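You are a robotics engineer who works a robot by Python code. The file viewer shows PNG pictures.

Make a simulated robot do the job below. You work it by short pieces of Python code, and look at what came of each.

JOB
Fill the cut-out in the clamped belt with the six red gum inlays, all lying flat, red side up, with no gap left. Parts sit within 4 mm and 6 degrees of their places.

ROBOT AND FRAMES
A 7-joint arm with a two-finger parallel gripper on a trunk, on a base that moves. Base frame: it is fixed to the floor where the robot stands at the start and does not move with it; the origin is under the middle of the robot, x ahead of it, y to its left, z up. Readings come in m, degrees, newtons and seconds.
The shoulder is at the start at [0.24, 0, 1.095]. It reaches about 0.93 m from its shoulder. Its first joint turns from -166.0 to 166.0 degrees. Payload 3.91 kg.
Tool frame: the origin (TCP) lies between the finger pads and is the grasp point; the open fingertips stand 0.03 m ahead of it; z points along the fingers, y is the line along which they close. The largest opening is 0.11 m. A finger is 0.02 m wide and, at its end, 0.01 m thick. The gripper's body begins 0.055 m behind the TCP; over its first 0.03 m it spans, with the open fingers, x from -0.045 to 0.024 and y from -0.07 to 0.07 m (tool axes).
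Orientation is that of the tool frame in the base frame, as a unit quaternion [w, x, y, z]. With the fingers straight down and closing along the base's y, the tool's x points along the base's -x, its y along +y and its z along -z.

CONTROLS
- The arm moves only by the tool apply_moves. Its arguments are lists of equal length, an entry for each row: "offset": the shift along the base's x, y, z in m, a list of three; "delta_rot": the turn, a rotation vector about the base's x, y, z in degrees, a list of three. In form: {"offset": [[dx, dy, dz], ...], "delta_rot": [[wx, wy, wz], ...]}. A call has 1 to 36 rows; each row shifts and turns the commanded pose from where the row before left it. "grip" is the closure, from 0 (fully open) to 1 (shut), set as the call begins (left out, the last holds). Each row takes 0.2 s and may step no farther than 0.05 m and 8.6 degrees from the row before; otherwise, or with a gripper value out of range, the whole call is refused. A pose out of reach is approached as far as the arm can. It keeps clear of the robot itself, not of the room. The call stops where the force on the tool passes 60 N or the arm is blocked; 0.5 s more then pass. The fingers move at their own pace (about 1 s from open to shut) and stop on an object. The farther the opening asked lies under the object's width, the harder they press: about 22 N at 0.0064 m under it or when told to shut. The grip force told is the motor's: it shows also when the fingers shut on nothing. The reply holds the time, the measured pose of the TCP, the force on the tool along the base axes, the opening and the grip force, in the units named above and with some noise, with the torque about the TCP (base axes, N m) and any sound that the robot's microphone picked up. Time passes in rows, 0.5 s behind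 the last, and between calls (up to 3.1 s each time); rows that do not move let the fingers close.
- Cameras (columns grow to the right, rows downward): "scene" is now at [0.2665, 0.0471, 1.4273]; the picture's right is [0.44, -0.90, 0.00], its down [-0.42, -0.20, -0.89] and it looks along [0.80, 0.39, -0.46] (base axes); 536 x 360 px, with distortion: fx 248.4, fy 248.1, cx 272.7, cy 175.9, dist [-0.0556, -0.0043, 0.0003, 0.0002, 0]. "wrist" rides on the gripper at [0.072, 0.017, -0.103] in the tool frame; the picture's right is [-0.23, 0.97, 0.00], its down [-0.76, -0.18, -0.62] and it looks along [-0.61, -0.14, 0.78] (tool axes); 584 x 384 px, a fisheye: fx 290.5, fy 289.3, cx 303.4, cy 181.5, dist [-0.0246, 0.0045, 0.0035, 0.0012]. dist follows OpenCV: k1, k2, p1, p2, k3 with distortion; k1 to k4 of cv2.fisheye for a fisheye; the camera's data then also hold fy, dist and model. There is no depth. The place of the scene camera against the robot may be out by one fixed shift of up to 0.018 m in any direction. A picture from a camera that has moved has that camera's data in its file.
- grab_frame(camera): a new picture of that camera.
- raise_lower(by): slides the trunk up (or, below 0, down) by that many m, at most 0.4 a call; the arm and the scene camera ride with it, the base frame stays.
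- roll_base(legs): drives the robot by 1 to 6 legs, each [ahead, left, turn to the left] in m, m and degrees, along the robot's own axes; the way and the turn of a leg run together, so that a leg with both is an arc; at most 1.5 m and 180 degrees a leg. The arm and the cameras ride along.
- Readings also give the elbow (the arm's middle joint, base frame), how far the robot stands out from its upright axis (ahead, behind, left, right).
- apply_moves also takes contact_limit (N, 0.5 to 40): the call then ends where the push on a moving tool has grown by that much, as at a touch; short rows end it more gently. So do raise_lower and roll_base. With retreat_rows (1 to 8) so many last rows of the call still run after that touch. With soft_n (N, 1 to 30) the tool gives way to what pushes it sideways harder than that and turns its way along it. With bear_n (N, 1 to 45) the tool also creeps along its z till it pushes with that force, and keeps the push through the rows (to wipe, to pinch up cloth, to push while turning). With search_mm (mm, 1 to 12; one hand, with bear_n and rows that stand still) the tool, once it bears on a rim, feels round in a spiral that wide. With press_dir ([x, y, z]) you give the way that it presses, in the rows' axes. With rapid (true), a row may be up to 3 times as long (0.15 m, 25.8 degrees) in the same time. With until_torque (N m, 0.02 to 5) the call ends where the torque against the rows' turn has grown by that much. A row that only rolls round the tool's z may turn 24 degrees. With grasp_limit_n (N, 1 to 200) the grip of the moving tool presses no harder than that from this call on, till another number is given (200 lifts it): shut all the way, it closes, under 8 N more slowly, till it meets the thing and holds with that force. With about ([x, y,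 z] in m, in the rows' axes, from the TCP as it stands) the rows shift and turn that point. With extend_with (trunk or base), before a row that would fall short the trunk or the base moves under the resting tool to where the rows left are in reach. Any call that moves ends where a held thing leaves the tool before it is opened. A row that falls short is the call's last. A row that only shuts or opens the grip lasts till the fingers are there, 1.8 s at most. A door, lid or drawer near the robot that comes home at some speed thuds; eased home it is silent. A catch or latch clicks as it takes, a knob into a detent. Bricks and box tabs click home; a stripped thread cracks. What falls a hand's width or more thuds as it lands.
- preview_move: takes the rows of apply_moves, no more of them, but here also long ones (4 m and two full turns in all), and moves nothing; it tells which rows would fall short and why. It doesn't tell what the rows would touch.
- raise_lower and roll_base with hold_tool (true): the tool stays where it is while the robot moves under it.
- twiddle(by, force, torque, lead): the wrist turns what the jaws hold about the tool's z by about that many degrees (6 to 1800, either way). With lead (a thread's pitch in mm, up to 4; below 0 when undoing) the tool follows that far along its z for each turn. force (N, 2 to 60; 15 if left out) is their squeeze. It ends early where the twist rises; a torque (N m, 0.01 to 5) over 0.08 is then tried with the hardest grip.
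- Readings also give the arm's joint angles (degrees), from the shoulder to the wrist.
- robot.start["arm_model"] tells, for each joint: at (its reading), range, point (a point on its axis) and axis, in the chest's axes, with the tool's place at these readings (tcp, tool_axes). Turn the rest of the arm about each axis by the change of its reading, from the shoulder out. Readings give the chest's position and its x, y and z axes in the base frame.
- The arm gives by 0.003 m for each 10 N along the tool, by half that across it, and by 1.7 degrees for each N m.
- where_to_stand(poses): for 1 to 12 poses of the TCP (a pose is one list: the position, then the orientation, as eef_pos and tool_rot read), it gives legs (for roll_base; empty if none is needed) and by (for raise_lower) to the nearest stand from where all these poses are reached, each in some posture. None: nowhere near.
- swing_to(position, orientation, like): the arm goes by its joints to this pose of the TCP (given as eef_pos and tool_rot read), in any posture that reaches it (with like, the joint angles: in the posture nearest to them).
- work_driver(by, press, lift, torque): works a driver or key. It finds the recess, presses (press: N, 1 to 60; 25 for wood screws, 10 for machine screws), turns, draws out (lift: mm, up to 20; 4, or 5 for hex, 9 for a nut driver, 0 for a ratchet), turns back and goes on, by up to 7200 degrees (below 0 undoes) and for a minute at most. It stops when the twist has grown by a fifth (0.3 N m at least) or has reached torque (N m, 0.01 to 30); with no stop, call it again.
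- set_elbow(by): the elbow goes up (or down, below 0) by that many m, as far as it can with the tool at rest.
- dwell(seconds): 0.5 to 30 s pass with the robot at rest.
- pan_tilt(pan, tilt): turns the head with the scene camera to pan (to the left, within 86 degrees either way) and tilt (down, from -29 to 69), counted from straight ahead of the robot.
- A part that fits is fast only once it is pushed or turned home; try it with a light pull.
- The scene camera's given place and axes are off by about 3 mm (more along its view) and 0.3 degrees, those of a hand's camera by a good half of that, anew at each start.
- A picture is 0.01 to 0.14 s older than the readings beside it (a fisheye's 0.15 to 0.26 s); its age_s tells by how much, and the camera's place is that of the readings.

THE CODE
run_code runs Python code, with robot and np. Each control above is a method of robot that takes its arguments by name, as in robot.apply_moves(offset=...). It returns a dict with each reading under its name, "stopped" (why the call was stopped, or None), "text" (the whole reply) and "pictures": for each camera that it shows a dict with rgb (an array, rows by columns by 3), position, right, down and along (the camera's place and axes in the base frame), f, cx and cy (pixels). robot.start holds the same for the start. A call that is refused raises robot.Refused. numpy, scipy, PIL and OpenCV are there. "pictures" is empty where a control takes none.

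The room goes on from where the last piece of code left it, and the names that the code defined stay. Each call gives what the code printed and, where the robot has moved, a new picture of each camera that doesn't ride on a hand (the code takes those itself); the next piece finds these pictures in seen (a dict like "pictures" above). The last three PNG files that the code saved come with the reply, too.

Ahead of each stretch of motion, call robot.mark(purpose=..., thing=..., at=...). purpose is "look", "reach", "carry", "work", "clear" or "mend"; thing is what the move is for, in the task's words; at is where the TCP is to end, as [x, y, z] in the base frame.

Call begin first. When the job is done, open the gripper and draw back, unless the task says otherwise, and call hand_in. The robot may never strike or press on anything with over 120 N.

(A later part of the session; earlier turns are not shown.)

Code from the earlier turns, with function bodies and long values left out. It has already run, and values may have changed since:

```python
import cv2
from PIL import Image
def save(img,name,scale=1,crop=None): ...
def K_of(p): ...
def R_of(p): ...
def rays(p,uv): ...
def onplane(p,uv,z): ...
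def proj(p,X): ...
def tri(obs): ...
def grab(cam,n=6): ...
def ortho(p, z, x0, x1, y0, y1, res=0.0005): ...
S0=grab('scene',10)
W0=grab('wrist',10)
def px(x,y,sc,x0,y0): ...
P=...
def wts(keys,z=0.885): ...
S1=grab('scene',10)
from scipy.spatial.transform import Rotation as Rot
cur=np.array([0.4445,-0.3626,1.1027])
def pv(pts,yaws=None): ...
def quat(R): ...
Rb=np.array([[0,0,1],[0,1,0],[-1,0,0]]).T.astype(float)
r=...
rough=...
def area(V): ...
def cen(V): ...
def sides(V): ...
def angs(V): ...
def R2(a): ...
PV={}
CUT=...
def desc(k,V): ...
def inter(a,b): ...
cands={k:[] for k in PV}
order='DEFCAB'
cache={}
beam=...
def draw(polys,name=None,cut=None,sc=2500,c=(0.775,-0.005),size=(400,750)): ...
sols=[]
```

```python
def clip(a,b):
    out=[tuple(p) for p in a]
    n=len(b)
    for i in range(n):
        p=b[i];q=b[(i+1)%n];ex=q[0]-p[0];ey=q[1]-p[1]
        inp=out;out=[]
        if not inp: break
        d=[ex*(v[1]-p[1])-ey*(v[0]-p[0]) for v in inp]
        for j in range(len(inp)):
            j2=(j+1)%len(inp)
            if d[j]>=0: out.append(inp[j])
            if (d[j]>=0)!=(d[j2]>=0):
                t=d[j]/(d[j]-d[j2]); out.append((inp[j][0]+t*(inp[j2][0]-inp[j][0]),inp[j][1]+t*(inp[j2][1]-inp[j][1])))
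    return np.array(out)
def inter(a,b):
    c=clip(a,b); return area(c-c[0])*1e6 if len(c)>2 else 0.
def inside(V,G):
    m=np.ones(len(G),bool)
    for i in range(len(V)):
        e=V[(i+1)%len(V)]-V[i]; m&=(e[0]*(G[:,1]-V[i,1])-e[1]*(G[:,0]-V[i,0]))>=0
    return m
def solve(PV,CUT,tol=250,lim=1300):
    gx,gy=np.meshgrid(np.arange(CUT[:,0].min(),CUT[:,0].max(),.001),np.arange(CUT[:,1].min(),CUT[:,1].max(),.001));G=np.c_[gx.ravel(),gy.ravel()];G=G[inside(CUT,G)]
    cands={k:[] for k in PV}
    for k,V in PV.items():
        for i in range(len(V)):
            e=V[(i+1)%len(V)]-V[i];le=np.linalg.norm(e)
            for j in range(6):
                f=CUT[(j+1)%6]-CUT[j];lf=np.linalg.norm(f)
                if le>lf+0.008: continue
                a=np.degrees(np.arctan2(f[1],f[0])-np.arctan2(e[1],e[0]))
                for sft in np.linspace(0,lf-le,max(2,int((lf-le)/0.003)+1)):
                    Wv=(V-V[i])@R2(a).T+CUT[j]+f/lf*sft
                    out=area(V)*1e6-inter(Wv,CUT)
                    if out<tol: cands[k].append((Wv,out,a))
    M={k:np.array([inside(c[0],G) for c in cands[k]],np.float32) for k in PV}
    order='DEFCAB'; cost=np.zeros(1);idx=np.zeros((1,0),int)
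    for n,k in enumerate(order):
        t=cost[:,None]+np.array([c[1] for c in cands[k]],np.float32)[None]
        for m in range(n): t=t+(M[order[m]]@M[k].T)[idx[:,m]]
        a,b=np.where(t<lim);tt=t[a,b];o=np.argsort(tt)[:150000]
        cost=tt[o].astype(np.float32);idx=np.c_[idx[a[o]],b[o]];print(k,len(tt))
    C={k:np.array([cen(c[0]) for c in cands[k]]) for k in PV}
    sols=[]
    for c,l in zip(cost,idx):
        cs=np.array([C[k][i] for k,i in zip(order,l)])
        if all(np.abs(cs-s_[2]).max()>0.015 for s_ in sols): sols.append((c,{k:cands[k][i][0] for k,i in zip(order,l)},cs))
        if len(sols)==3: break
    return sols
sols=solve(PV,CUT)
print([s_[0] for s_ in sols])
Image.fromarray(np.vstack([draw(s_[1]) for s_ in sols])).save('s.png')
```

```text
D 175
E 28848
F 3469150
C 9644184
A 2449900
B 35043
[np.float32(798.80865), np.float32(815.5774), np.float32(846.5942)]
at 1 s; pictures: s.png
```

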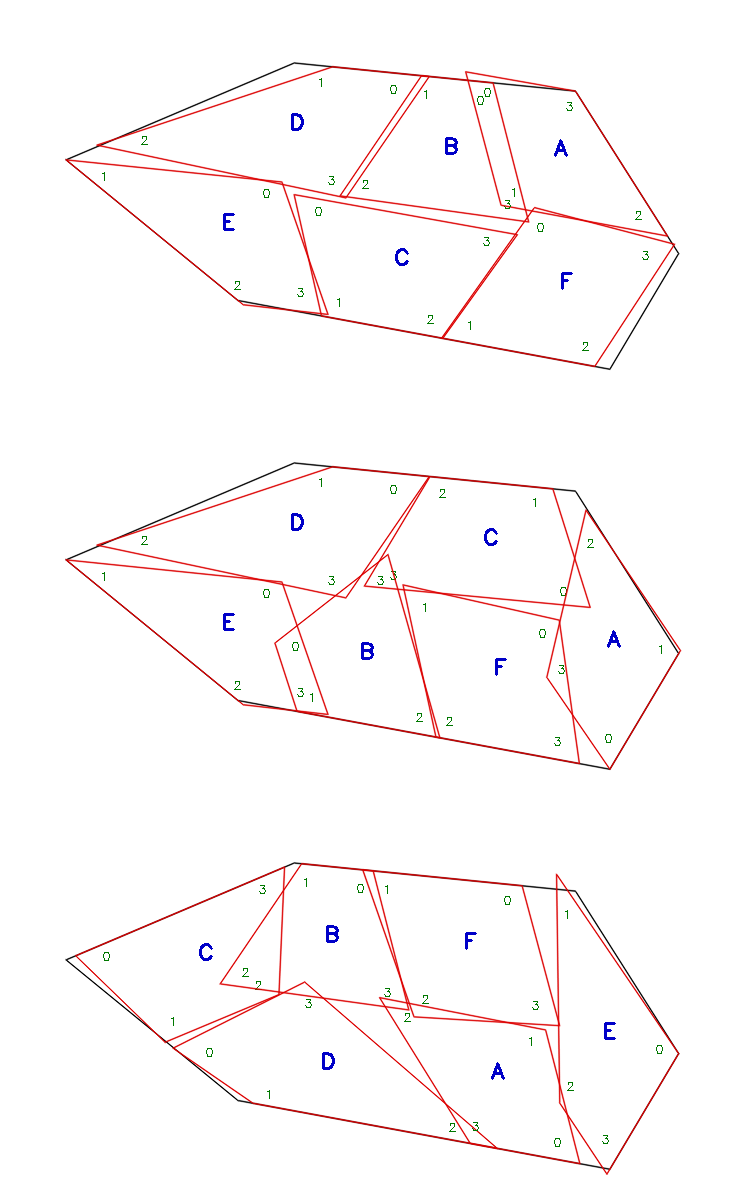

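```python
def Rt(psi): return Rot.from_euler('z',psi,degrees=True).as_matrix()@np.diag([-1.,1,-1])
for z in (0.06,0.15):
  for ang in (0,25,45,65,90):
    out=[]
    for rr in (0.30,0.34,0.38,0.42,0.46,0.50,0.54):
        r=robot.where_to_stand(poses=[[rr*np.cos(np.radians(ang)),rr*np.sin(np.radians(ang)),z,*quat(Rt(ang+180))]]); out.append((rr,'legs: []' in r['text']))
    print(z,ang,[a for a,b in out if b])
b=(0.36,0.10)
print(pv([[x-b[0],y-b[1],z] for x,y,z in [(0.83,-0.12,1.0),(1.03,0.12,1.0),(1.235,0.35,0.97),(1.24,0.352,0.88),(1.24,0.352,0.95),(1.0,0.0,0.95)]],[60,45,28,28,28,81])['text'])
b=(0.225,0.2)
W=[(0.86,0.1,0.95,81),(0.74,-0.085,0.95,81),(0.74,-0.085,0.88,81),(0.74,-0.085,0.95,81),(1.13,0.29,0.95,101),(1.13,0.29,0.88,101),(0.76,0.045,0.95,81),(0.76,0.045,0.88,81),(0.95,0.27,0.95,7),(0.95,0.27,0.88,7),(0.75,-0.01,0.95,81),(0.75,-0.01,0.88,81),(1.03,0.03,0.95,105),(0.805,0.02,0.88,81),(0.77,0.41,0.95,22),(0.77,0.41,0.88,22),(0.79,-0.08,0.95,81),(0.915,0.405,0.88,165),(0.8,-0.03,0.88,81)]
print(pv([[x-b[0],y-b[1],z] for x,y,z,_ in W],[w[3] for w in W])['text'])
```

```text
0.06 0 [0.5, 0.54]
0.06 25 [0.42, 0.46, 0.5, 0.54]
0.06 45 [0.42]
0.06 65 []
0.06 90 []
0.15 0 [0.42, 0.46, 0.5, 0.54]
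0.15 25 [0.42, 0.46, 0.5, 0.54]
0.15 45 [0.42]
0.15 65 []
0.15 90 []
every row is in reach
Traceback (most recent call last):
  File "code12", line 13, in <module>
    print(pv([[x-b[0],y-b[1],z] for x,y,z,_ in W],[w[3] for w in W])['text'])
          ~~^^^^^^^^^^^^^^^^^^^^^^^^^^^^^^^^^^^^^^^^^^^^^^^^^^^^^^^^
  File "code8", line 8, in pv
    r=robot.preview_move(offset=off.tolist(),delta_rot=[[0,0,float(a)] for a in dy]); return r
Refused: row 17 goes too far
at 1 s; pictures: scene
```

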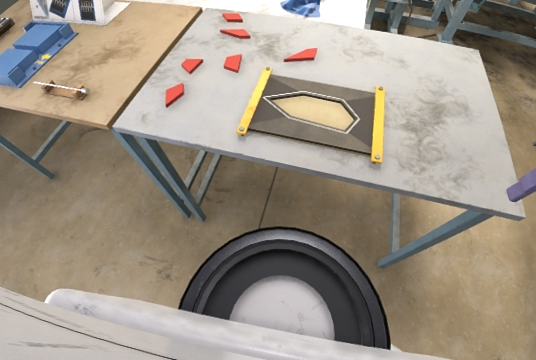

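```python
b=(0.34,0.17)
print(pv([[x-b[0],y-b[1],z] for x,y,z in [(0.80,-0.12,1.0),(1.03,0.12,1.0),(1.235,0.35,0.97),(1.24,0.352,0.88),(1.24,0.352,0.95),(0.86,-0.085,0.95)]],[60,45,28,28,28,81])['text'])
for b in [(0.225,0.17),(0.26,0.17),(0.30,0.17),(0.335,0.19)]:
  for WW in (W[:12],W[10:]):
    print(b,pv([[x-b[0],y-b[1],z] for x,y,z,_ in WW],[w[3] for w in WW])['text'])
```

```text
every row is in reach
(0.225, 0.17) every row is in reach
(0.225, 0.17) every row is in reach
(0.26, 0.17) every row is in reach
(0.26, 0.17) every row is in reach
(0.3, 0.17) would fall short: row 2, 3, 7, 8, 9 (row 2: the arm would meet the robot's body; short by 0.01 m and 0.0 degrees; another posture of the arm reaches the last pose; with extend_with the robot looks for a place from which the rows are in reach)
(0.3, 0.17) would fall short: row 5, 6, 7 (row 5: joint 4 at its end (1 is at the shoulder); short by 0.325 m and 48.0 degrees; another posture of the arm reaches the last pose; with extend_with the robot looks for a place from which the rows are in reach)
(0.335, 0.19) would fall short: row 2, 3, 4, 7, 8, 9, 11, 12 (row 2: the arm would meet the robot's body; short by 0.055 m and 0.0 degrees; the last pose is in reach with the trunk moved by 0.05 m; with extend_with the robot looks for a place from which the rows are in reach)
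(0.335, 0.19) would fall short: row 2, 5, 6, 7 (row 2: joint 4, 6 at its end (1 is at the shoulder); short by 0.069 m and 0.0 degrees; another posture of the arm reaches the last pose; with extend_with the robot looks for a place from which the rows are in reach)
at 1 s; pictures: scene
```

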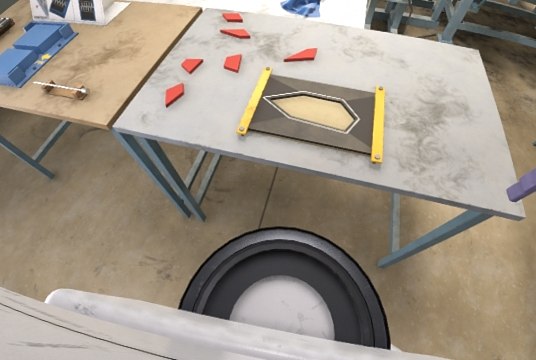

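```python
robot.mark(purpose='reach',thing='red gum inlays (stand at the table)',at=[0.675,-0.193,1.103])
r=robot.roll_base(legs=[[0.23,0.17,0]]);print(r['text'])
S2=grab('scene',10);W2=grab('wrist',10)
print({k:v for k,v in S2.items() if not k.startswith('rgb')})
save(W2['rgb'],'w.png',2)
Image.fromarray(ortho(S2,0.858,0.6,1.35,-0.25,0.55,0.0007)).save('o.png')
```

```text
t: 3.6
eef_pos: [0.6753, -0.1898, 1.1018]
tool_rot: [0.001, -0.004, 1.0, 0.0]
force: [0.3, 0.0, -0.5]
wrist_torque: [0.0, -0.01, 0.01]
gripper_width: 0.1102
grip_force: 0.1
joint angles: [114.4, 95.6, -60.9, 110.7, 106.8, -114.7, 1.6]
elbow: [0.3485, -0.1674, 1.1494]
trunk travel left (down, up): [-0.61, 0.072]
robot x, y, heading: [0.2283, 0.1723, 0.4]
stands out: [0.49, 0.34, 0.34, 0.433]
chest position: [0.3672, 0.1703, 1.0944]
chest axes: [[1.0, 0.0078, -0.0002], [-0.0078, 1.0, -0.0003], [0.0002, 0.0003, 1.0]]
head pan, tilt: [10.1, 60.1]
{'position': array([0.4711, 0.1848, 1.3739]), 'right': array([ 1.830e-01, -9.831e-01,  2.000e-04]), 'down': array([-0.8522, -0.1587, -0.4986]), 'along': array([ 0.4902,  0.091 , -0.8669]), 'f': 248.4, 'cx': 272.7, 'cy': 175.9, 'fy': 248.1, 'dist': array([-0.0556, -0.0043,  0.0003,  0.0002,  0.    ]), 'model': 'radial', 'age_s': 0.042, 'sd': 1.108450364033762, 'psd': array([5.55111512e-17, 2.77555756e-17, 2.22044605e-16])}
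at 4 s; pictures: scene, w.png, o.png
```

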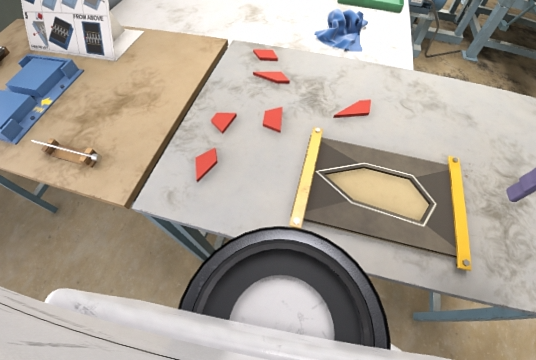

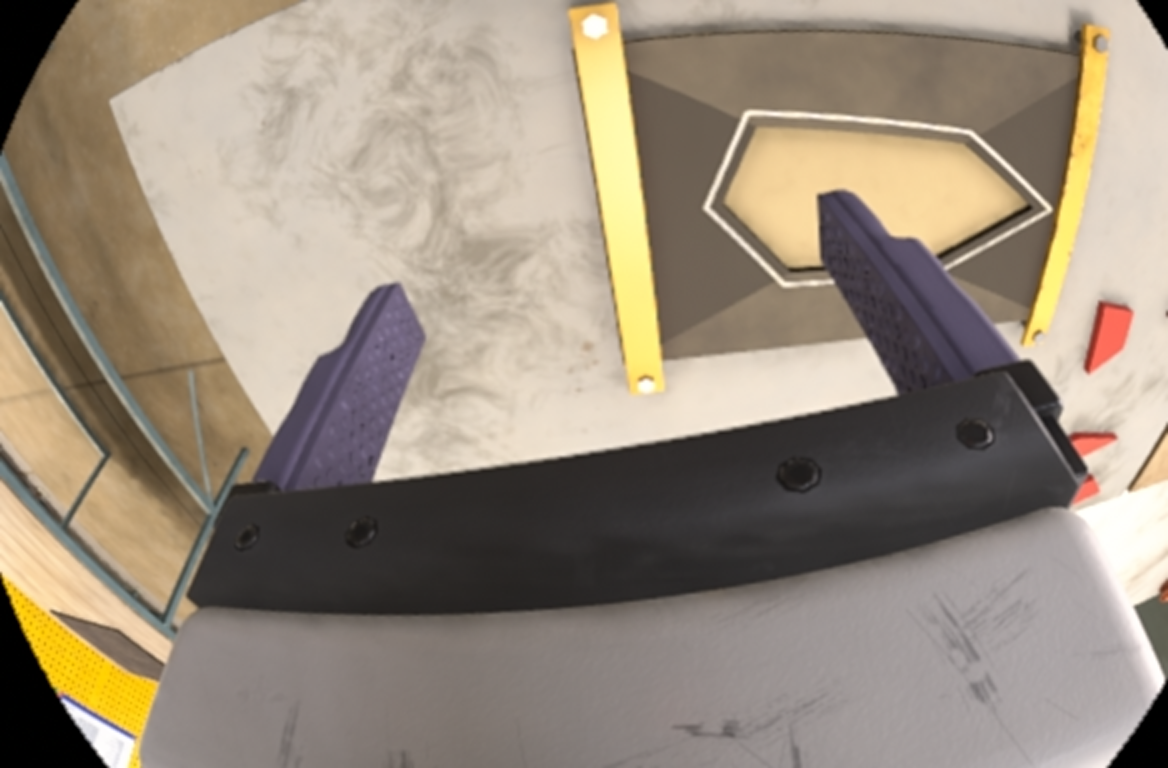

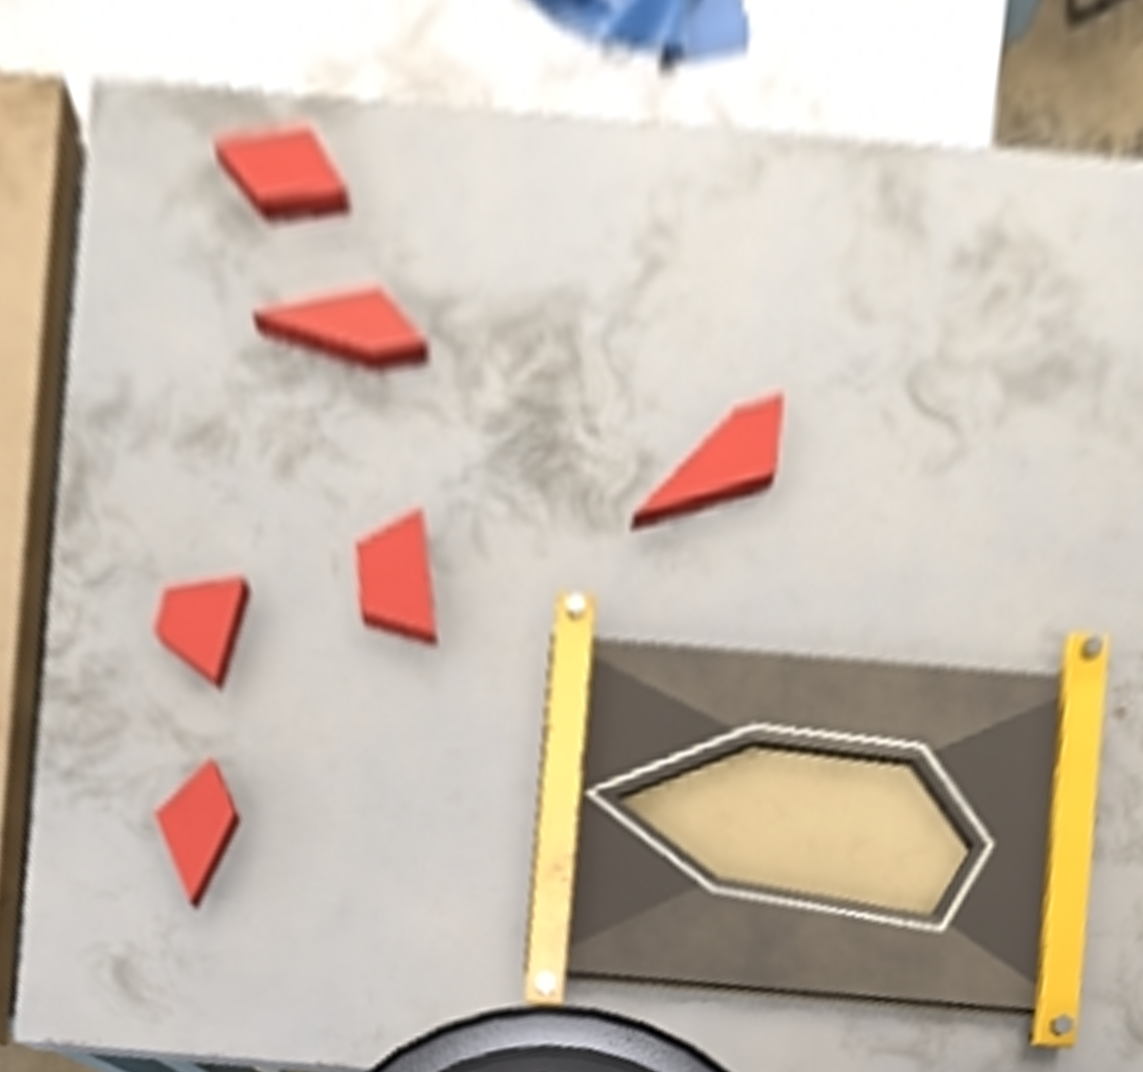

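```python
ST={'r':r}
def pose():
    r=ST['r'];w,x,y,z=r['tool_rot'];return np.array(r['eef_pos']),Rot.from_quat([x,y,z,w]).as_matrix()
def yaw_of(R): return np.degrees(np.arctan2(R[1,1],R[0,1]))-90
def brief(r):
    p,R=pose(); tilt=np.degrees(Rot.from_matrix(R@Rt(yaw_of(R)).T).as_rotvec())
    print('t',r['t'],'pos',r['eef_pos'],'yaw %.2f'%((yaw_of(R)+90)%360-90),'tilt',tilt[:2].round(2),'F',r['force'],'w',r['gripper_width'],'g',r['grip_force'],'q',r['joint angles'],'elb',r['elbow'],'stop',r['stopped'],[ (k,v) for k,v in r.items() if 'sound' in k or 'mean' in k])
def rows_for(pts,psi,vmax=0.045,wmax=8.0,nmin=2,blend=0.04,rot_span=(0,1),p0=None,R0=None):
    if p0 is None: p0,R0=pose()
    pts=np.vstack([p0,np.array(pts,float).reshape(-1,3)])
    path=[pts[0]]
    for i in range(1,len(pts)-1):
        a,b,c=pts[i-1],pts[i],pts[i+1];la=np.linalg.norm(b-a);lc=np.linalg.norm(c-b)
        s=b+(a-b)/la*min(blend,la/2);e=b+(c-b)/lc*min(blend,lc/2)
        for t in np.linspace(0,1,12): path.append((1-t)**2*s+2*t*(1-t)*b+t*t*e)
    path.append(pts[-1]);path=np.array(path)
    L=np.r_[0,np.cumsum(np.linalg.norm(np.diff(path,axis=0),axis=1))]
    rv=np.zeros(3) if psi is None else np.degrees(Rot.from_matrix(Rt(psi)@R0.T).as_rotvec())
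    for n in range(nmin,37):
        k=np.arange(n); v=np.minimum(np.minimum((k+0.7)/3,(n-k-0.3)/3),1); s=np.r_[0,np.cumsum(v)/v.sum()]
        X=np.stack([np.interp(s*L[-1],L,path[:,j]) for j in range(3)],1)
        i0=int(round(rot_span[0]*n));i1=max(i0+1,int(round(rot_span[1]*n)))
        w=np.clip(np.minimum((k-i0+1)/2,(i1-k)/2),0,1); w=w/w.sum()
        off=np.diff(X,axis=0);dr=w[:,None]*rv
        if np.linalg.norm(off,axis=1).max()<=vmax and np.linalg.norm(dr,axis=1).max()<=wmax: break
    return off,dr
def go(pts,psi=None,vmax=0.045,wmax=8.0,nmin=2,blend=0.04,rot_span=(0,1),hold=0,**kw):
    off,dr=rows_for(pts,psi,vmax,wmax,nmin,blend,rot_span)
    off=off.tolist()+[[0,0,0]]*hold;dr=dr.tolist()+[[0,0,0]]*hold
    t=robot.preview_move(offset=off,delta_rot=dr)['text']
    if 'every row' not in t: print('NOT MOVED',t);raise RuntimeError(t)
    r=robot.apply_moves(offset=off,delta_rot=dr,**kw);ST['r']=r;brief(r);return r
def wshot(n=8):
    q=grab('wrist',n);q['r']={k:v for k,v in ST['r'].items() if k!='pictures'};return q
robot.mark(purpose='reach',thing='long pointed gum inlay',at=[1.035,0.03,0.89])
r=go([[0.785,-0.085,1.0]],70)
W3=wshot()
save(W3['rgb'],'w.png',2)
print({k:v for k,v in W3.items() if not k.startswith('r')},r['pictures'].keys())
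```

```text
t 6.1 pos [0.7838, -0.0836, 1.0006] yaw 70.05 tilt [-0.19 -0.13] F [0.7, 0.2, 0.0] w 0.1102 g 0.1 q [100.1, 97.4, -76.7, 119.9, 103.0, -97.7, -48.1] elb [0.4401, -0.1828, 1.1503] stop None []
{'position': array([ 0.7439, -0.1462,  1.1036]), 'down': array([0.4259, 0.6588, 0.6202]), 'along': array([ 0.339 ,  0.5193, -0.7845]), 'f': 290.5, 'cx': 303.4, 'cy': 181.5, 'fy': 289.3, 'dist': array([-0.0246,  0.0045,  0.0035,  0.0012]), 'model': 'fisheye', 'age_s': 0.221, 'sd': 2.5528603641182586, 'psd': array([0., 0., 0.])} dict_keys([])
at 6 s; pictures: scene, w.png
```

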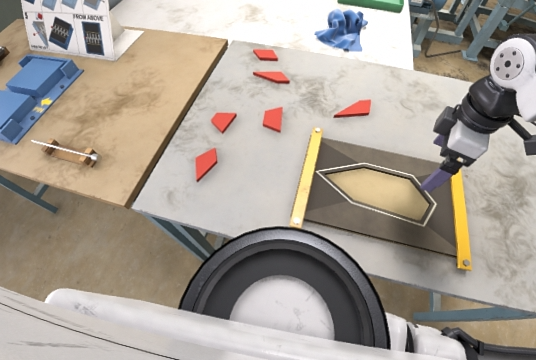

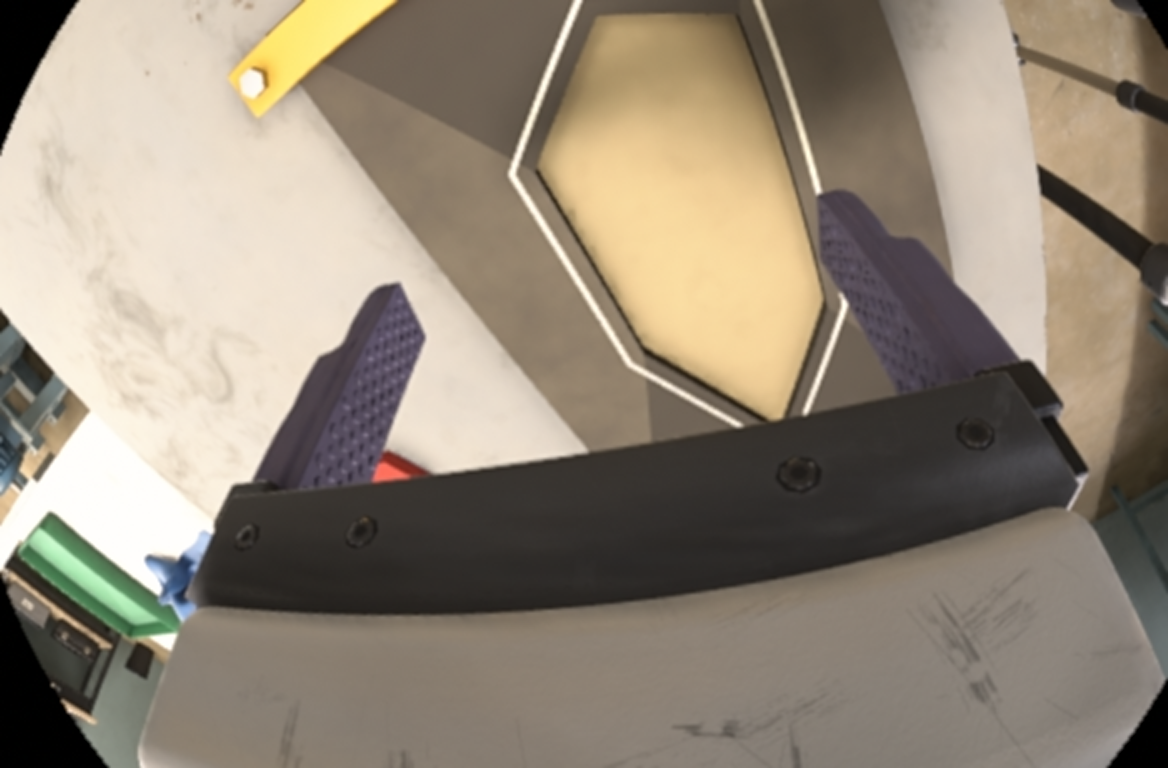

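```python
from scipy.optimize import least_squares
from scipy.ndimage import map_coordinates, gaussian_filter1d, binary_dilation
def lum(p):
    if 'Y' not in p: p['Y']=p['rgbf']@np.array([.299,.587,.114],np.float32)
    return p['Y']
BODY=np.array([(0,768),(120,768),(185,595),(228,480),(280,478),(420,468),(700,432),(900,390),(975,368),(1030,355),(1065,400),(1092,470),(1168,680),(1168,768)])/2
def occl(p):
    if 'occ' in p: return p['occ']
    m=np.zeros(p['rgb'].shape[:2],np.uint8)
    if p['model']=='fisheye':
        cv2.fillPoly(m,[BODY.astype(np.int32)],1)
        f=p['rgbf'];pur=((f[...,2]>f[...,1]+8)&(f[...,0]>f[...,1]-2)&(f[...,0]<f[...,2]+25)).astype(np.uint8)
        pur=cv2.morphologyEx(pur,cv2.MORPH_OPEN,np.ones((2,2),np.uint8));pur=cv2.morphologyEx(pur,cv2.MORPH_CLOSE,np.ones((7,7),np.uint8))
        m|=pur; m|=(f.max(2)<6).astype(np.uint8)&(np.hypot(*(np.indices(m.shape)-np.array([182,300])[:,None,None]))>280)
        m=cv2.dilate(m,np.ones((9,9),np.uint8))
    m[:3]=1;m[-3:]=1;m[:,:3]=1;m[:,-3:]=1
    p['occ']=m>0;return p['occ']
def meas(p,pc,A,B,out,sign,Wd=2.5,step=3,trim=4,img=None,minc=12):
    # p picture, pc corrected camera; sign: +1 brighter toward 'out' (3D dir), -1 darker, 0 ridge
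    ab=proj(pc,[A,B]);Lp=np.linalg.norm(ab[1]-ab[0])
    if Lp<2*trim+1: trim=Lp*0.35
    t=np.linspace(trim/Lp,1-trim/Lp,max(2,int((Lp-2*trim)/step)+1))
    X=A+t[:,None]*(B-A);u=proj(pc,X);tg=proj(pc,X+(B-A)*1e-3)-u;tg/=np.linalg.norm(tg,axis=1)[:,None]
    nr=np.c_[-tg[:,1],tg[:,0]];nr*=np.sign(((proj(pc,X+out*1e-4)-u)*nr).sum(1))[:,None]
    Y=lum(p) if img is None else img;oc=occl(p);s=np.arange(-Wd-1.5,Wd+1.51,.125);res=[]
    key='_sp' if img is None else None
    from scipy.ndimage import spline_filter
    if key and key in p: Ys=p[key]
    else:
        Ys=spline_filter(Y,3)
        if key: p[key]=Ys
    for ui,ti,ni in zip(u,tg,nr):
        x,y=np.round(ui).astype(int)
        if not(0<=x<Y.shape[1] and 0<=y<Y.shape[0]) or oc[y,x]: continue
        g=ui+s[:,None,None]*ni+np.linspace(-step/2,step/2,5)[None,:,None]*ti
        pr=map_coordinates(Ys,[g[...,1],g[...,0]],order=3,prefilter=False,mode='nearest').mean(1)
        d=pr-pr.min() if sign==0 else sign*np.gradient(pr,.125)
        ok=np.abs(s)<=Wd;i=np.argmax(np.where(ok,d,-1e9))
        if d[i]<minc or abs(s[i])>Wd-.1: continue
        w=d-0.4*d[i];a=i;b=i
        while a>0 and w[a-1]>0:a-=1
        while b<len(s)-1 and w[b+1]>0:b+=1
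        res.append(ui+ni*(w[a:b+1]@s[a:b+1])/w[a:b+1].sum())
    return np.array(res).reshape(-1,2)
def corr(p,d):
    q={k:p[k] for k in('f','fy','cx','cy','dist','model','rgb')};R=R_of(p)
    R2_=R@Rot.from_rotvec(d[3:6]).as_matrix();q['position']=np.array(p['position'])+R@d[:3]
    q['right'],q['down'],q['along']=R2_.T;return q
def camrays(p,uv): return rays(p,uv)@R_of(p)
def e3(V,i,z): return np.r_[V[i],z],np.r_[V[(i+1)%len(V)],z]
def outn(V,i):
    e=V[(i+1)%len(V)]-V[i];e=e/np.linalg.norm(e);return np.array([e[1],-e[0],0])
def wallpx(pc,A,B,h):
    M=(A+B)/2;u=proj(pc,[M,M+(B-A)*1e-3,M-[0,0,h]]);t=u[1]-u[0];t/=np.linalg.norm(t);d=u[2]-u[0];return abs(d[0]*t[1]-d[1]*t[0])
UP=np.array([0,0,1.])
def obs_cut(p,pc,M,Wd):
    o=[]
    for i in range(6):
        A,B=e3(M['line'],i,M['zl']);o.append(('line',i,'zl',meas(p,pc,A,B,outn(M['line'],i),0,Wd,minc=50)))
        A,B=e3(M['cut'],i,M['zb']);n=outn(M['cut'],i);wp=wallpx(pc,A,B,M['zb']-M['zf'])
        if (pc['position']-A)@n>0: o.append(('cut',i,'zb',meas(p,pc,A,B,n,-1,min(Wd,2))))
        elif wp>2.2:
            o.append(('cut',i,'zb',meas(p,pc,A,B,UP,1,min(Wd,1.5),minc=8)))
            A,B=e3(M['cut'],i,M['zf']);o.append(('cut',i,'zf',meas(p,pc,A,B,UP,-1,min(Wd,2))))
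    return o
def obs_piece(p,pc,M,k,Wd,zt='zp',z0='zt'):
    o=[];V=M[k]
    for i in range(4):
        A,B=e3(V,i,M[zt]);n=outn(V,i);wp=wallpx(pc,A,B,M[zt]-M[z0]);tr=4 if p['model']=='fisheye' else 2.5
        if (pc['position']-A)@n<0: o.append((k,i,zt,meas(p,pc,A,B,n,1,Wd,trim=tr,step=2)))
        elif wp>1.6:
            o.append((k,i,zt,meas(p,pc,A,B,UP,1,Wd,minc=8,trim=tr,step=2)))
            A,B=e3(V,i,M[z0]);o.append((k,i,z0,meas(p,pc,A,B,UP,-1,Wd,trim=tr,step=2)))
    return o
def overlay(p,pc,polys,crop,sc,obs=None):
    im=cv2.resize(np.ascontiguousarray(p['rgb'][crop[1]:crop[3],crop[0]:crop[2]]),None,fx=sc,fy=sc,interpolation=cv2.INTER_CUBIC)
    f=lambda u:((u-crop[:2]+.5)*sc-.5)
    for V,z,col in polys:
        V3=V if z is None else np.c_[V,np.full(len(V),z)]
        X=np.vstack([np.linspace(V3[i],V3[(i+1)%len(V)],12) for i in range(len(V))])
        cv2.polylines(im,[(f(proj(pc,X))*16).astype(np.int32)],True,col,1,cv2.LINE_AA,4)
    for ob in obs or []:
        for u in ob[3]: cv2.circle(im,tuple((f(u)*16).astype(int).tolist()),24,(0,0,255),-1,cv2.LINE_AA,4)
    return im
print([tri([(W2,px(*a,2,0,0)),(W3,px(*b,2,0,0))]) for a,b in [((783,285),(513,175)),((971,132),(845,303))]])
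save(W3['rgb'],'w.png',6,(250,70,430,220))
save(W2['rgb'],'w2.png',6,(345,45,584,200))
```

```text
[(array([ 0.82608175, -0.09657435,  0.86007569]), [array([-0.31,  0.04]), array([0.32, 0.39])]), (array([0.72317371, 0.0475255 , 0.8646615 ]), [array([-1.38, -0.57]), array([0.42, 1.96])])]
at 6 s; pictures: w.png, w2.png
```

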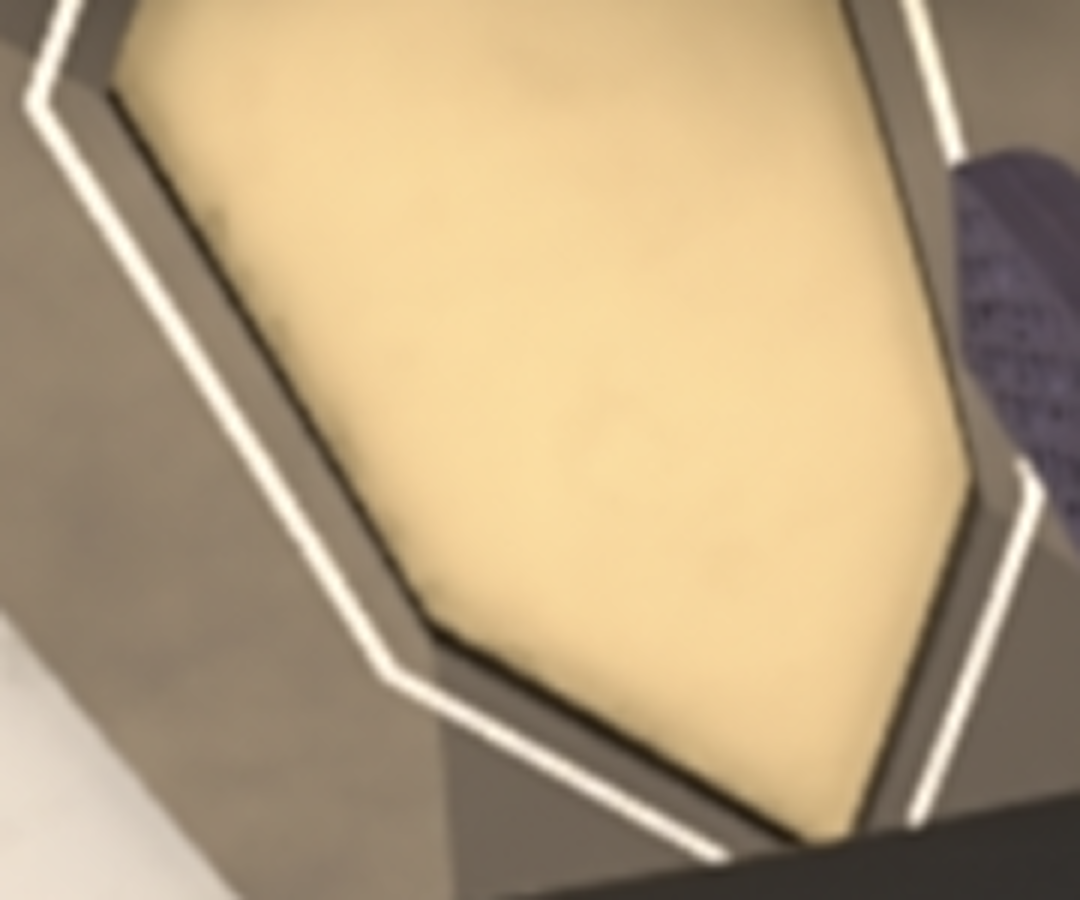

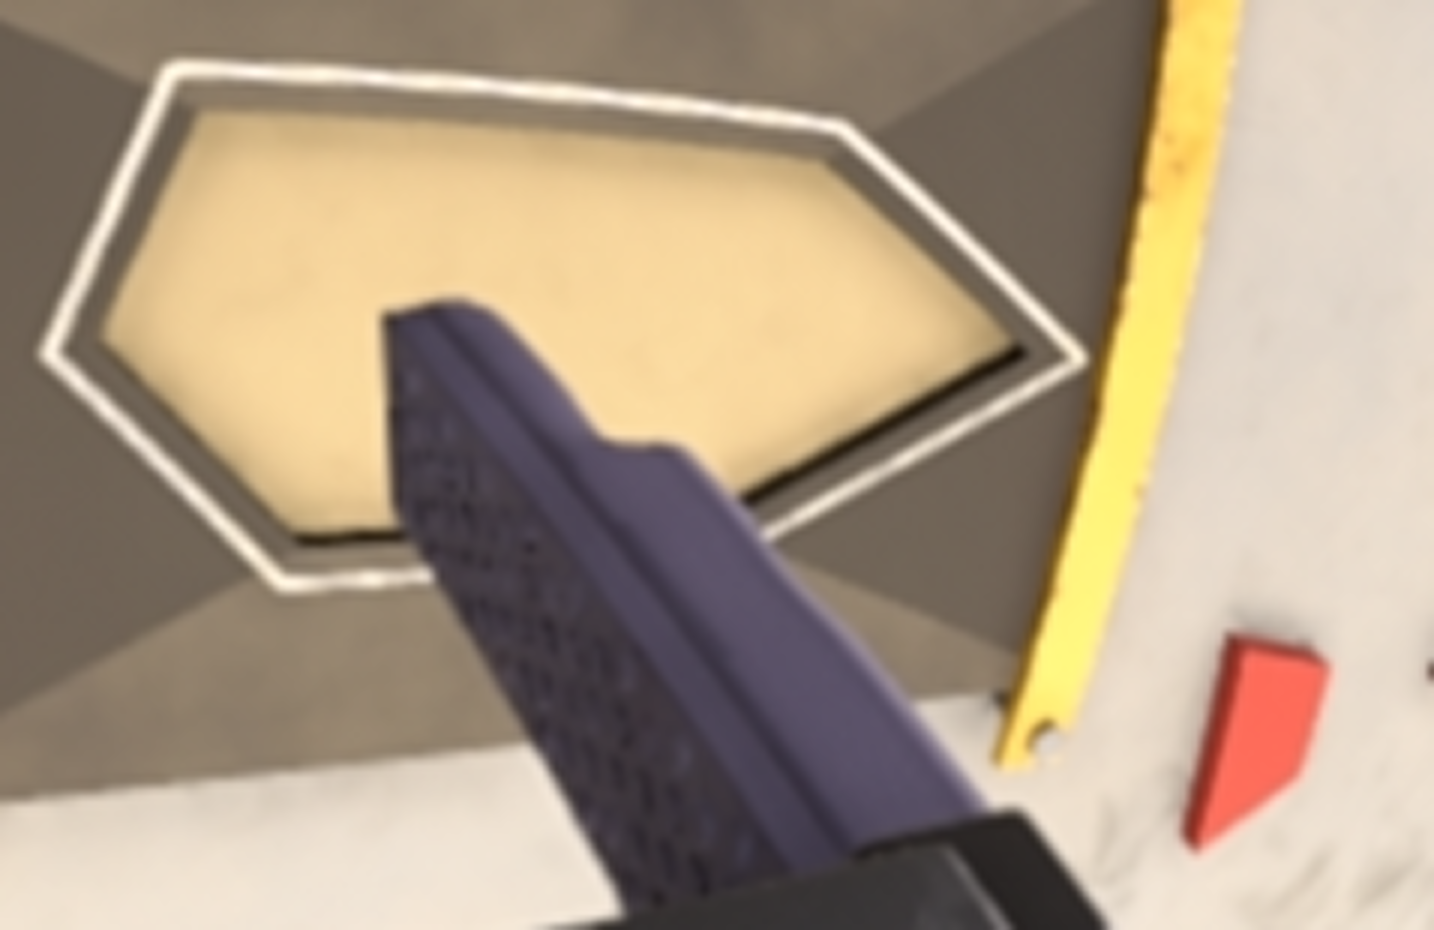

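```python
def offs(V,d):
    n=len(V);N=np.array([outn(V,i)[:2] for i in range(n)]);c=(N*V).sum(1)+d
    return np.array([np.linalg.solve(N[[i-1,i]],c[[i-1,i]]) for i in range(n)])
M={'line':onplane(W2,[px(*a,6,345,45) for a in [(1080,357),(842,125),(172,68),(48,352),(283,585)]],0.861)[:,:2]}
M['line']=np.vstack([M['line'],onplane(W3,[px(390,677,6,250,70)],0.861)[:,:2]])
M['cut']=offs(M['line'],-0.01)
M.update(zl=0.861,zb=0.861,zf=0.855,zp=0.858,zt=0.848,dw=np.zeros(6),ds=np.zeros(6))
r2={'A':[(214,760),(156,816),(194,899),(236,813)],'B':[(168,587),(154,625),(217,679),(244,574)],'C':[(422,507),(357,544),(361,613),(436,634)],'D':[(784,392),(733,408),(631,515),(775,473)],'E':[(381,286),(254,311),(368,352),(427,345)],'F':[(310,124),(214,137),(265,201),(346,191)]}
for k in r2: M[k]=np.array([[1.35-v*.0007,0.55-u*.0007] for u,v in r2[k]])
VW={'S0':S0,'S1':S1,'S2':S2,'W0':W0,'W2':W2,'W3':W3}
SEE={'S0':'xABCDEF','S1':'xABCDEF','S2':'xABCDEF','W0':'xC','W2':'xC','W3':'x'}
SL={}
for v in VW: M['v'+v]=np.zeros(6)
def cam(v,M_=None):
    M_=M_ or M;p=VW[v];return corr(p,M_['dw' if v[0]=='W' else 'ds']+M_['v'+v])
OBS={}
def observe(v,Wd,only=None):
    p=VW[v];pc=cam(v);o=[]
    for k in SEE[v]:
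        if k=='x': o+=obs_cut(p,pc,M,Wd)
        elif k=='l': o+=[x for x in obs_cut(p,pc,M,Wd) if x[0]=='line']
        elif only is None: o+=obs_piece(p,pc,M,k,Wd)
    if only: o=[x for x in o if x[0]==only]
    OBS[v]=[x+(camrays(p,x[3]),) for x in o if len(x[3])]
def resid_view(v,M_):
    pc=cam(v,M_);R=np.stack([pc['right'],pc['down'],pc['along']],1);o=pc['position'];out=[]
    for k,i,z,uv,d in OBS[v]:
        A,B=e3(M_[k],i,M_[z]);n=np.cross(A-o,B-o);n/=np.linalg.norm(n);out.append(d@(R.T@n)*pc['f'])
    return out
D2R=np.pi/180
EXTRA=[]
def bundle(keys,views):
    keys=list(keys)+['v'+v for v in views]
    sh=[np.shape(M[k]) for k in keys];x0=np.concatenate([np.ravel(M[k]) for k in keys])
    def un(x):
        M_=dict(M);j=0
        for k,s in zip(keys,sh):
            n=int(np.prod(s));M_[k]=x[j:j+n].reshape(s) if s else x[j];j+=n
        return M_
    def f(dx):
        M_=un(x0+dx*1e-3);r=[]
        for v in views:
            for e in resid_view(v,M_):
                e=np.sign(e)*np.sqrt(2*0.09*(np.sqrt(1+e*e/0.09)-1))
                r.append(e/np.sqrt(0.04+0.01*len(e)))
            s=SL.get(v,1)
            r.append(M_['v'+v]/(s*np.r_[[.0003]*3,[.05*D2R]*3]))
        r.append(M_['dw']/np.r_[.002,.002,.003,[.2*D2R]*3]);r.append(M_['ds']/np.r_[[.01]*3,[.4*D2R]*3])
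        r.append([(M_['zl']-M_['zb']-.0002)/.0002]);r.append(dx/50)
        for g in EXTRA: r.append(g(M_))
        return np.concatenate(r)
    s=least_squares(f,np.zeros(len(x0)),method='lm',diff_step=None,max_nfev=len(x0)*12)
    M.update(un(x0+s.x*1e-3))
    sd=np.sqrt(np.diag(np.linalg.inv(s.jac.T@s.jac)))*1e-3
    return {k:v for k,v in un(sd).items() if k in keys}
import time;t0=time.time()
SL.update(S0=5,S1=4,S2=2,W0=4,W2=4)
for Wd in (5,2.5):
    for v in VW: observe(v,Wd,'line')
    bundle(['line','zl','zb','dw','ds'],list(VW))
print(M['zl'],M['dw'],M['ds'],time.time()-t0)
M['cut']=offs(M['line'],-0.01);M['zf']=M['zb']-.006
for k in r2: M[k]=onplane(cam('S2'),proj(S2,np.c_[M[k],[.858]*4]),M['zp'])[:,:2]
for Wd in (2.5,1.5,1.5):
    for v in VW: observe(v,Wd)
    sd=bundle(['line','cut','zl','zb','zf','zp','zt','dw','ds']+list('ABCDEF'),list(VW))
def report():
    print({k:(round(M[k],4),round(sd[k],4)) for k in('zl','zb','zf','zp','zt') if k in sd})
    for k in ['dw','ds']+['v'+v for v in VW]: print(k,(M[k][:3]*1e3).round(2),(M[k][3:]/D2R).round(2), np.round(np.std(np.concatenate(resid_view(k[1:],M))),2) if k[0]=='v' and OBS.get(k[1:]) else '')
    for k in list('ABCDEF')+['cut']: desc(k,M[k])
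    print('line off',[round(float(outn(M['cut'],i)[:2]@((M['line'][i]+M['line'][(i+1)%6])/2-M['cut'][i]))*1e3,2) for i in range(6)])
report();print(time.time()-t0)
Image.fromarray(overlay(S2,cam('S2'),[(M[k],M['zp'],(0,255,0)) for k in 'ABCDEF']+[(M['cut'],M['zb'],(0,255,0))],(190,40,450,235),5,OBS['S2'])).save('o.png')
Image.fromarray(overlay(W3,cam('W3'),[(M['cut'],M['zb'],(0,255,0))],(245,0,440,220),5,OBS['W3'])).save('o2.png')
```

```text
0.8646292848817196 [ 0.00032617  0.00099203  0.00287031  0.00033947 -0.00315428  0.00089934] [ 6.04020975e-03 -2.88697231e-03 -4.79725638e-04 -4.53263199e-03
 -2.96940633e-05 -4.93314355e-04] 2.4068987369537354
{'zl': (np.float64(0.8675), np.float64(0.0023)), 'zb': (np.float64(0.8671), np.float64(0.0023)), 'zf': (np.float64(0.8603), np.float64(0.0023)), 'zp': (np.float64(0.862), np.float64(0.0025)), 'zt': (np.float64(0.851), np.float64(0.0025))}
dw [1.18 1.27 1.06] [-0.09 -0.24  0.1 ] 
ds [ 8.67 -1.9  -0.8 ] [-0.1  -0.1  -0.05] 
vS0 [-0.41  0.58 -0.12] [-0.03 -0.05  0.09] 0.11
vS1 [ 0.82 -0.68 -0.14] [0.02 0.03 0.02] 0.14
vS2 [-0.11  0.07  0.05] [-0.01 -0.01 -0.02] 0.13
vW0 [-0.03  0.33  0.12] [-0.1   0.11 -0.07] 0.25
vW2 [-0.11  1.21 -1.51] [-0.08  0.02 -0.29] 0.08
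vW3 [ 0.04 -0.07  0.1 ] [ 0.01 -0.02  0.03] 0.09
A 2751 [54.1 66.7 69.7 41.3] [ 68.9 113.7  47.4 130.1]
B 2495 [25.6 55.8 73.1 56. ] [112.7 117.6  64.1  65.6]
C 3317 [52.1 47.2 54.2 88.2] [ 67.2 115.2 110.3  67.3]
D 3482 [ 36.4  99.7 101.1  55.5] [ 66.4 150.7  30.5 112.4]
E 2711 [88.8 83.8 33.9 48.8] [109.7  31.6 151.7  67. ]
F 2891 [67.3 51.9 60.7 50.3] [113.2  59.4 122.1  65.4]
cut 19080 [ 90.9 150.5  55.8  72.4 109.2 106. ] [ 59.4 152.2 110.4 114.8 131.8 151.5]
line off [8.87, 8.99, 8.95, 9.11, 9.17, 9.4]
35.09669327735901
at 6 s; pictures: o.png, o2.png
```

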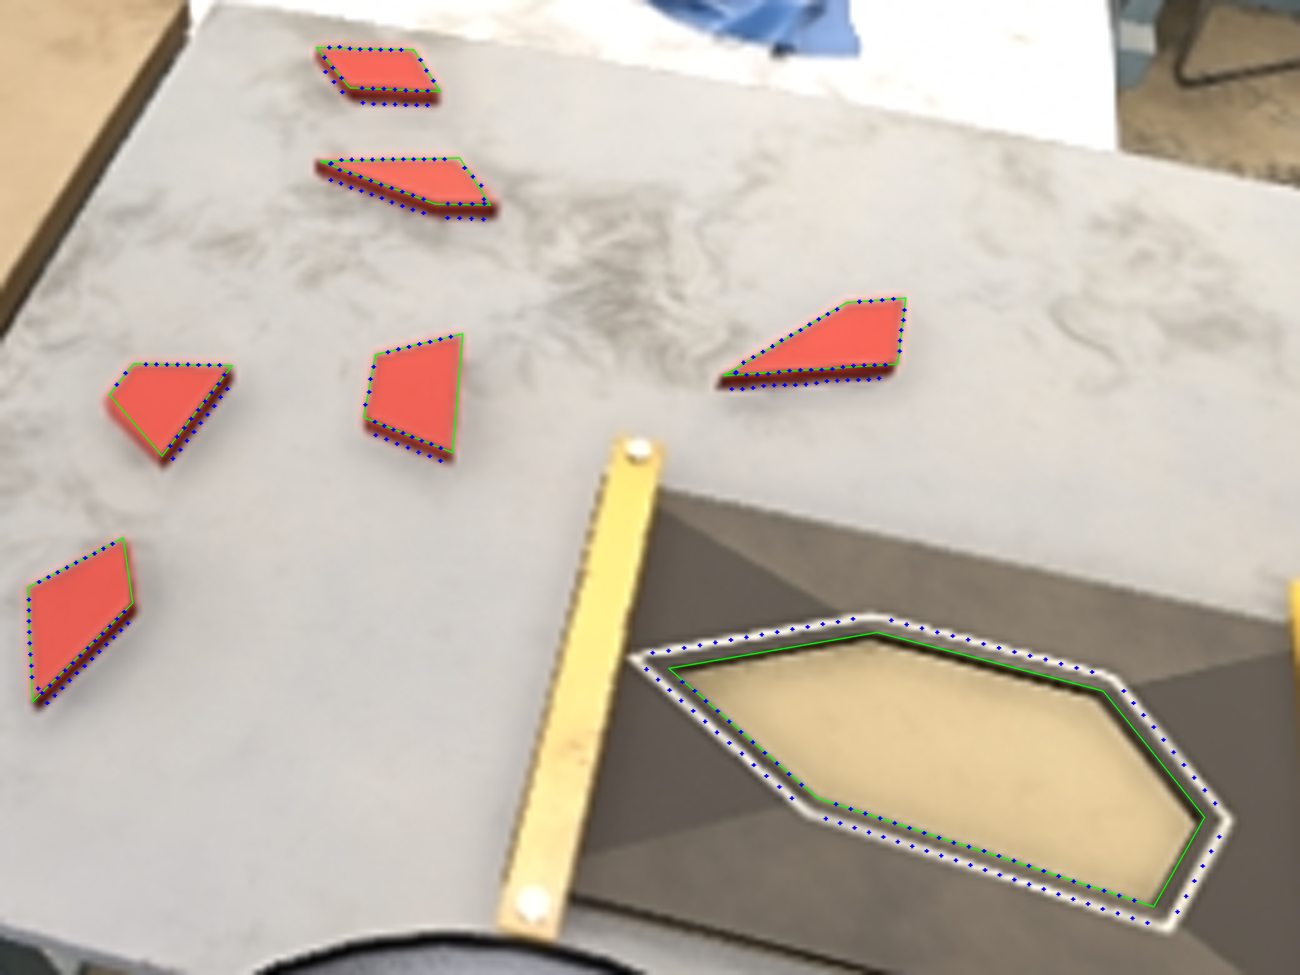

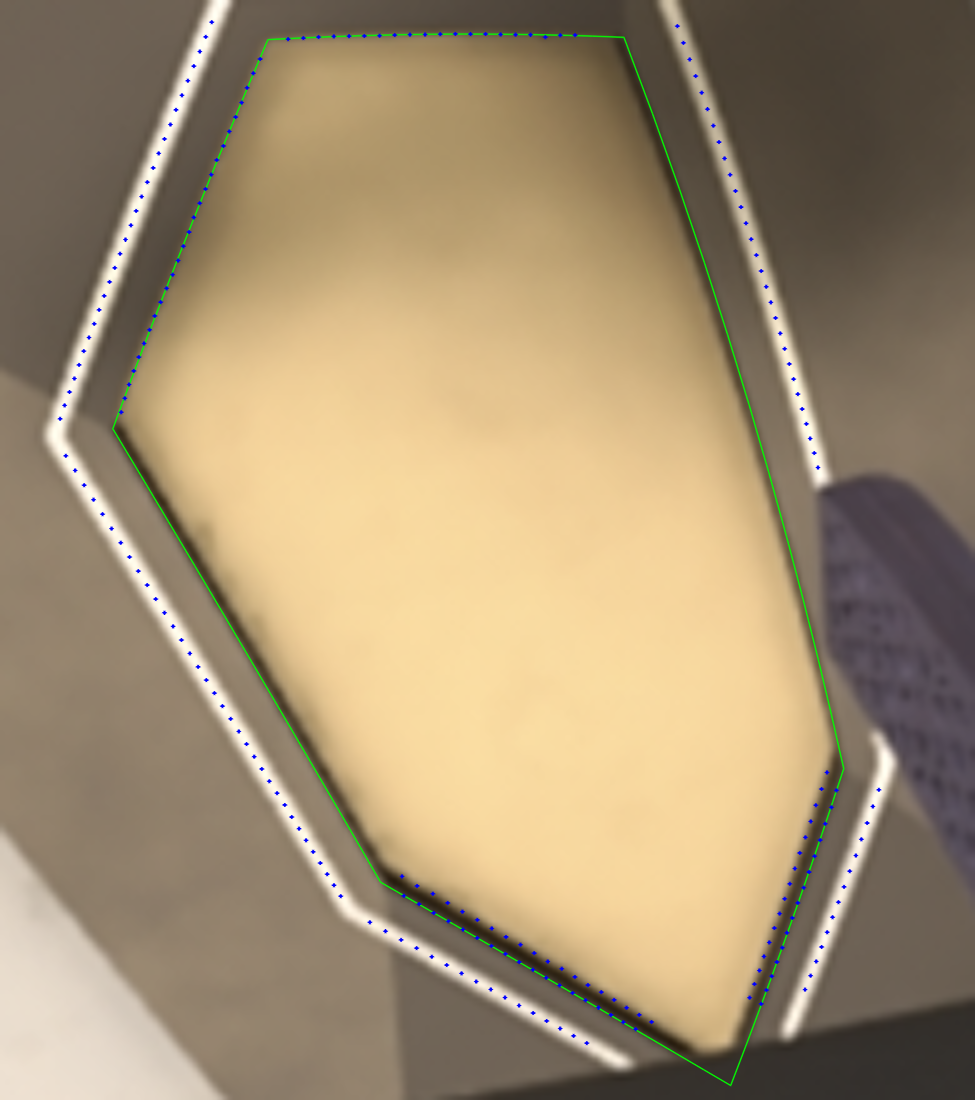

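```python
EDG={'A':(1,3),'B':(2,0),'D':(2,0),'E':(0,2),'C':(3,1),'F':(2,0)}  # (centre-line edge, outer edge)
def graspof(k,V=None,near=81):
    V=M[k] if V is None else V;i,j=EDG[k]
    n=outn(V,j)[:2]-outn(V,i)[:2];n/=np.linalg.norm(n);t=np.array([-n[1],n[0]])
    a=np.sort(V[[i,(i+1)%4]]@t);b=np.sort(V[[j,(j+1)%4]]@t);lo=max(a[0],b[0]);hi=min(a[1],b[1])
    c=cen(V)@t; s=(lo+hi)/2 if hi-lo<0.022 else np.clip(c,lo+.011,hi-.011)
    def at(e):
        m=outn(V,e)[:2];return (m@V[e]-s*(m@t))/(m@n)
    g=s*t+n*(at(i)+at(j))/2
    psi=np.degrees(np.arctan2(n[1],n[0]))+(90 if k in'ABD' else -90);psi=(psi-near+180)%360-180+near
    return g,psi,at(j)-at(i),(hi-lo,c-s)
for k in 'ABCDEF': print(k,graspof(k))
g,psi,w,_=graspof('D')
robot.mark(purpose='reach',thing='long pointed gum inlay',at=[*g,M['zp']+0.026])
r=go([[g[0]-0.04,g[1]-0.02,0.97],[*g,M['zp']+0.06]],psi,grip=0.33)
W4=wshot();save(W4['rgb'],'w.png',2)
```

```text
A (array([0.78066323, 0.40555377]), np.float64(22.793922559067482), np.float64(0.05087791774843202), (np.float64(0.02064671091333725), np.float64(-0.007787153255885859)))
B (array([0.91695078, 0.40488181]), np.float64(165.02802851527622), np.float64(0.05057619143723069), (np.float64(0.02557325346054451), np.float64(0.0)))
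C (array([0.94645204, 0.26729494]), np.float64(4.82429694692371), np.float64(0.049009579760309285), (np.float64(0.04715325381925006), np.float64(0.0)))
D (array([1.03959044, 0.01624765]), np.float64(107.04320798783283), np.float64(0.0507158526939554), (np.float64(0.01467849578367092), np.float64(0.020391110414829272)))
E (array([1.12302475, 0.27897114]), np.float64(101.14491657738057), np.float64(0.04443528217834869), (np.float64(0.016113885476955005), np.float64(-0.016922326815956235)))
F (array([1.23002394, 0.34447212]), np.float64(-82.76053293752994), np.float64(0.045166992308800946), (np.float64(0.0402705969292155), np.float64(0.0)))
t 8.5 pos [1.0414, 0.0156, 0.9211] yaw 106.99 tilt [-0.23  0.46] F [-0.1, 0.3, -0.1] w 0.0739 g 0.0 q [55.6, 93.0, -88.9, 80.2, 92.7, -92.1, -81.9] elb [0.7019, -0.1037, 1.1167] stop None []
at 9 s; pictures: scene, w.png
```

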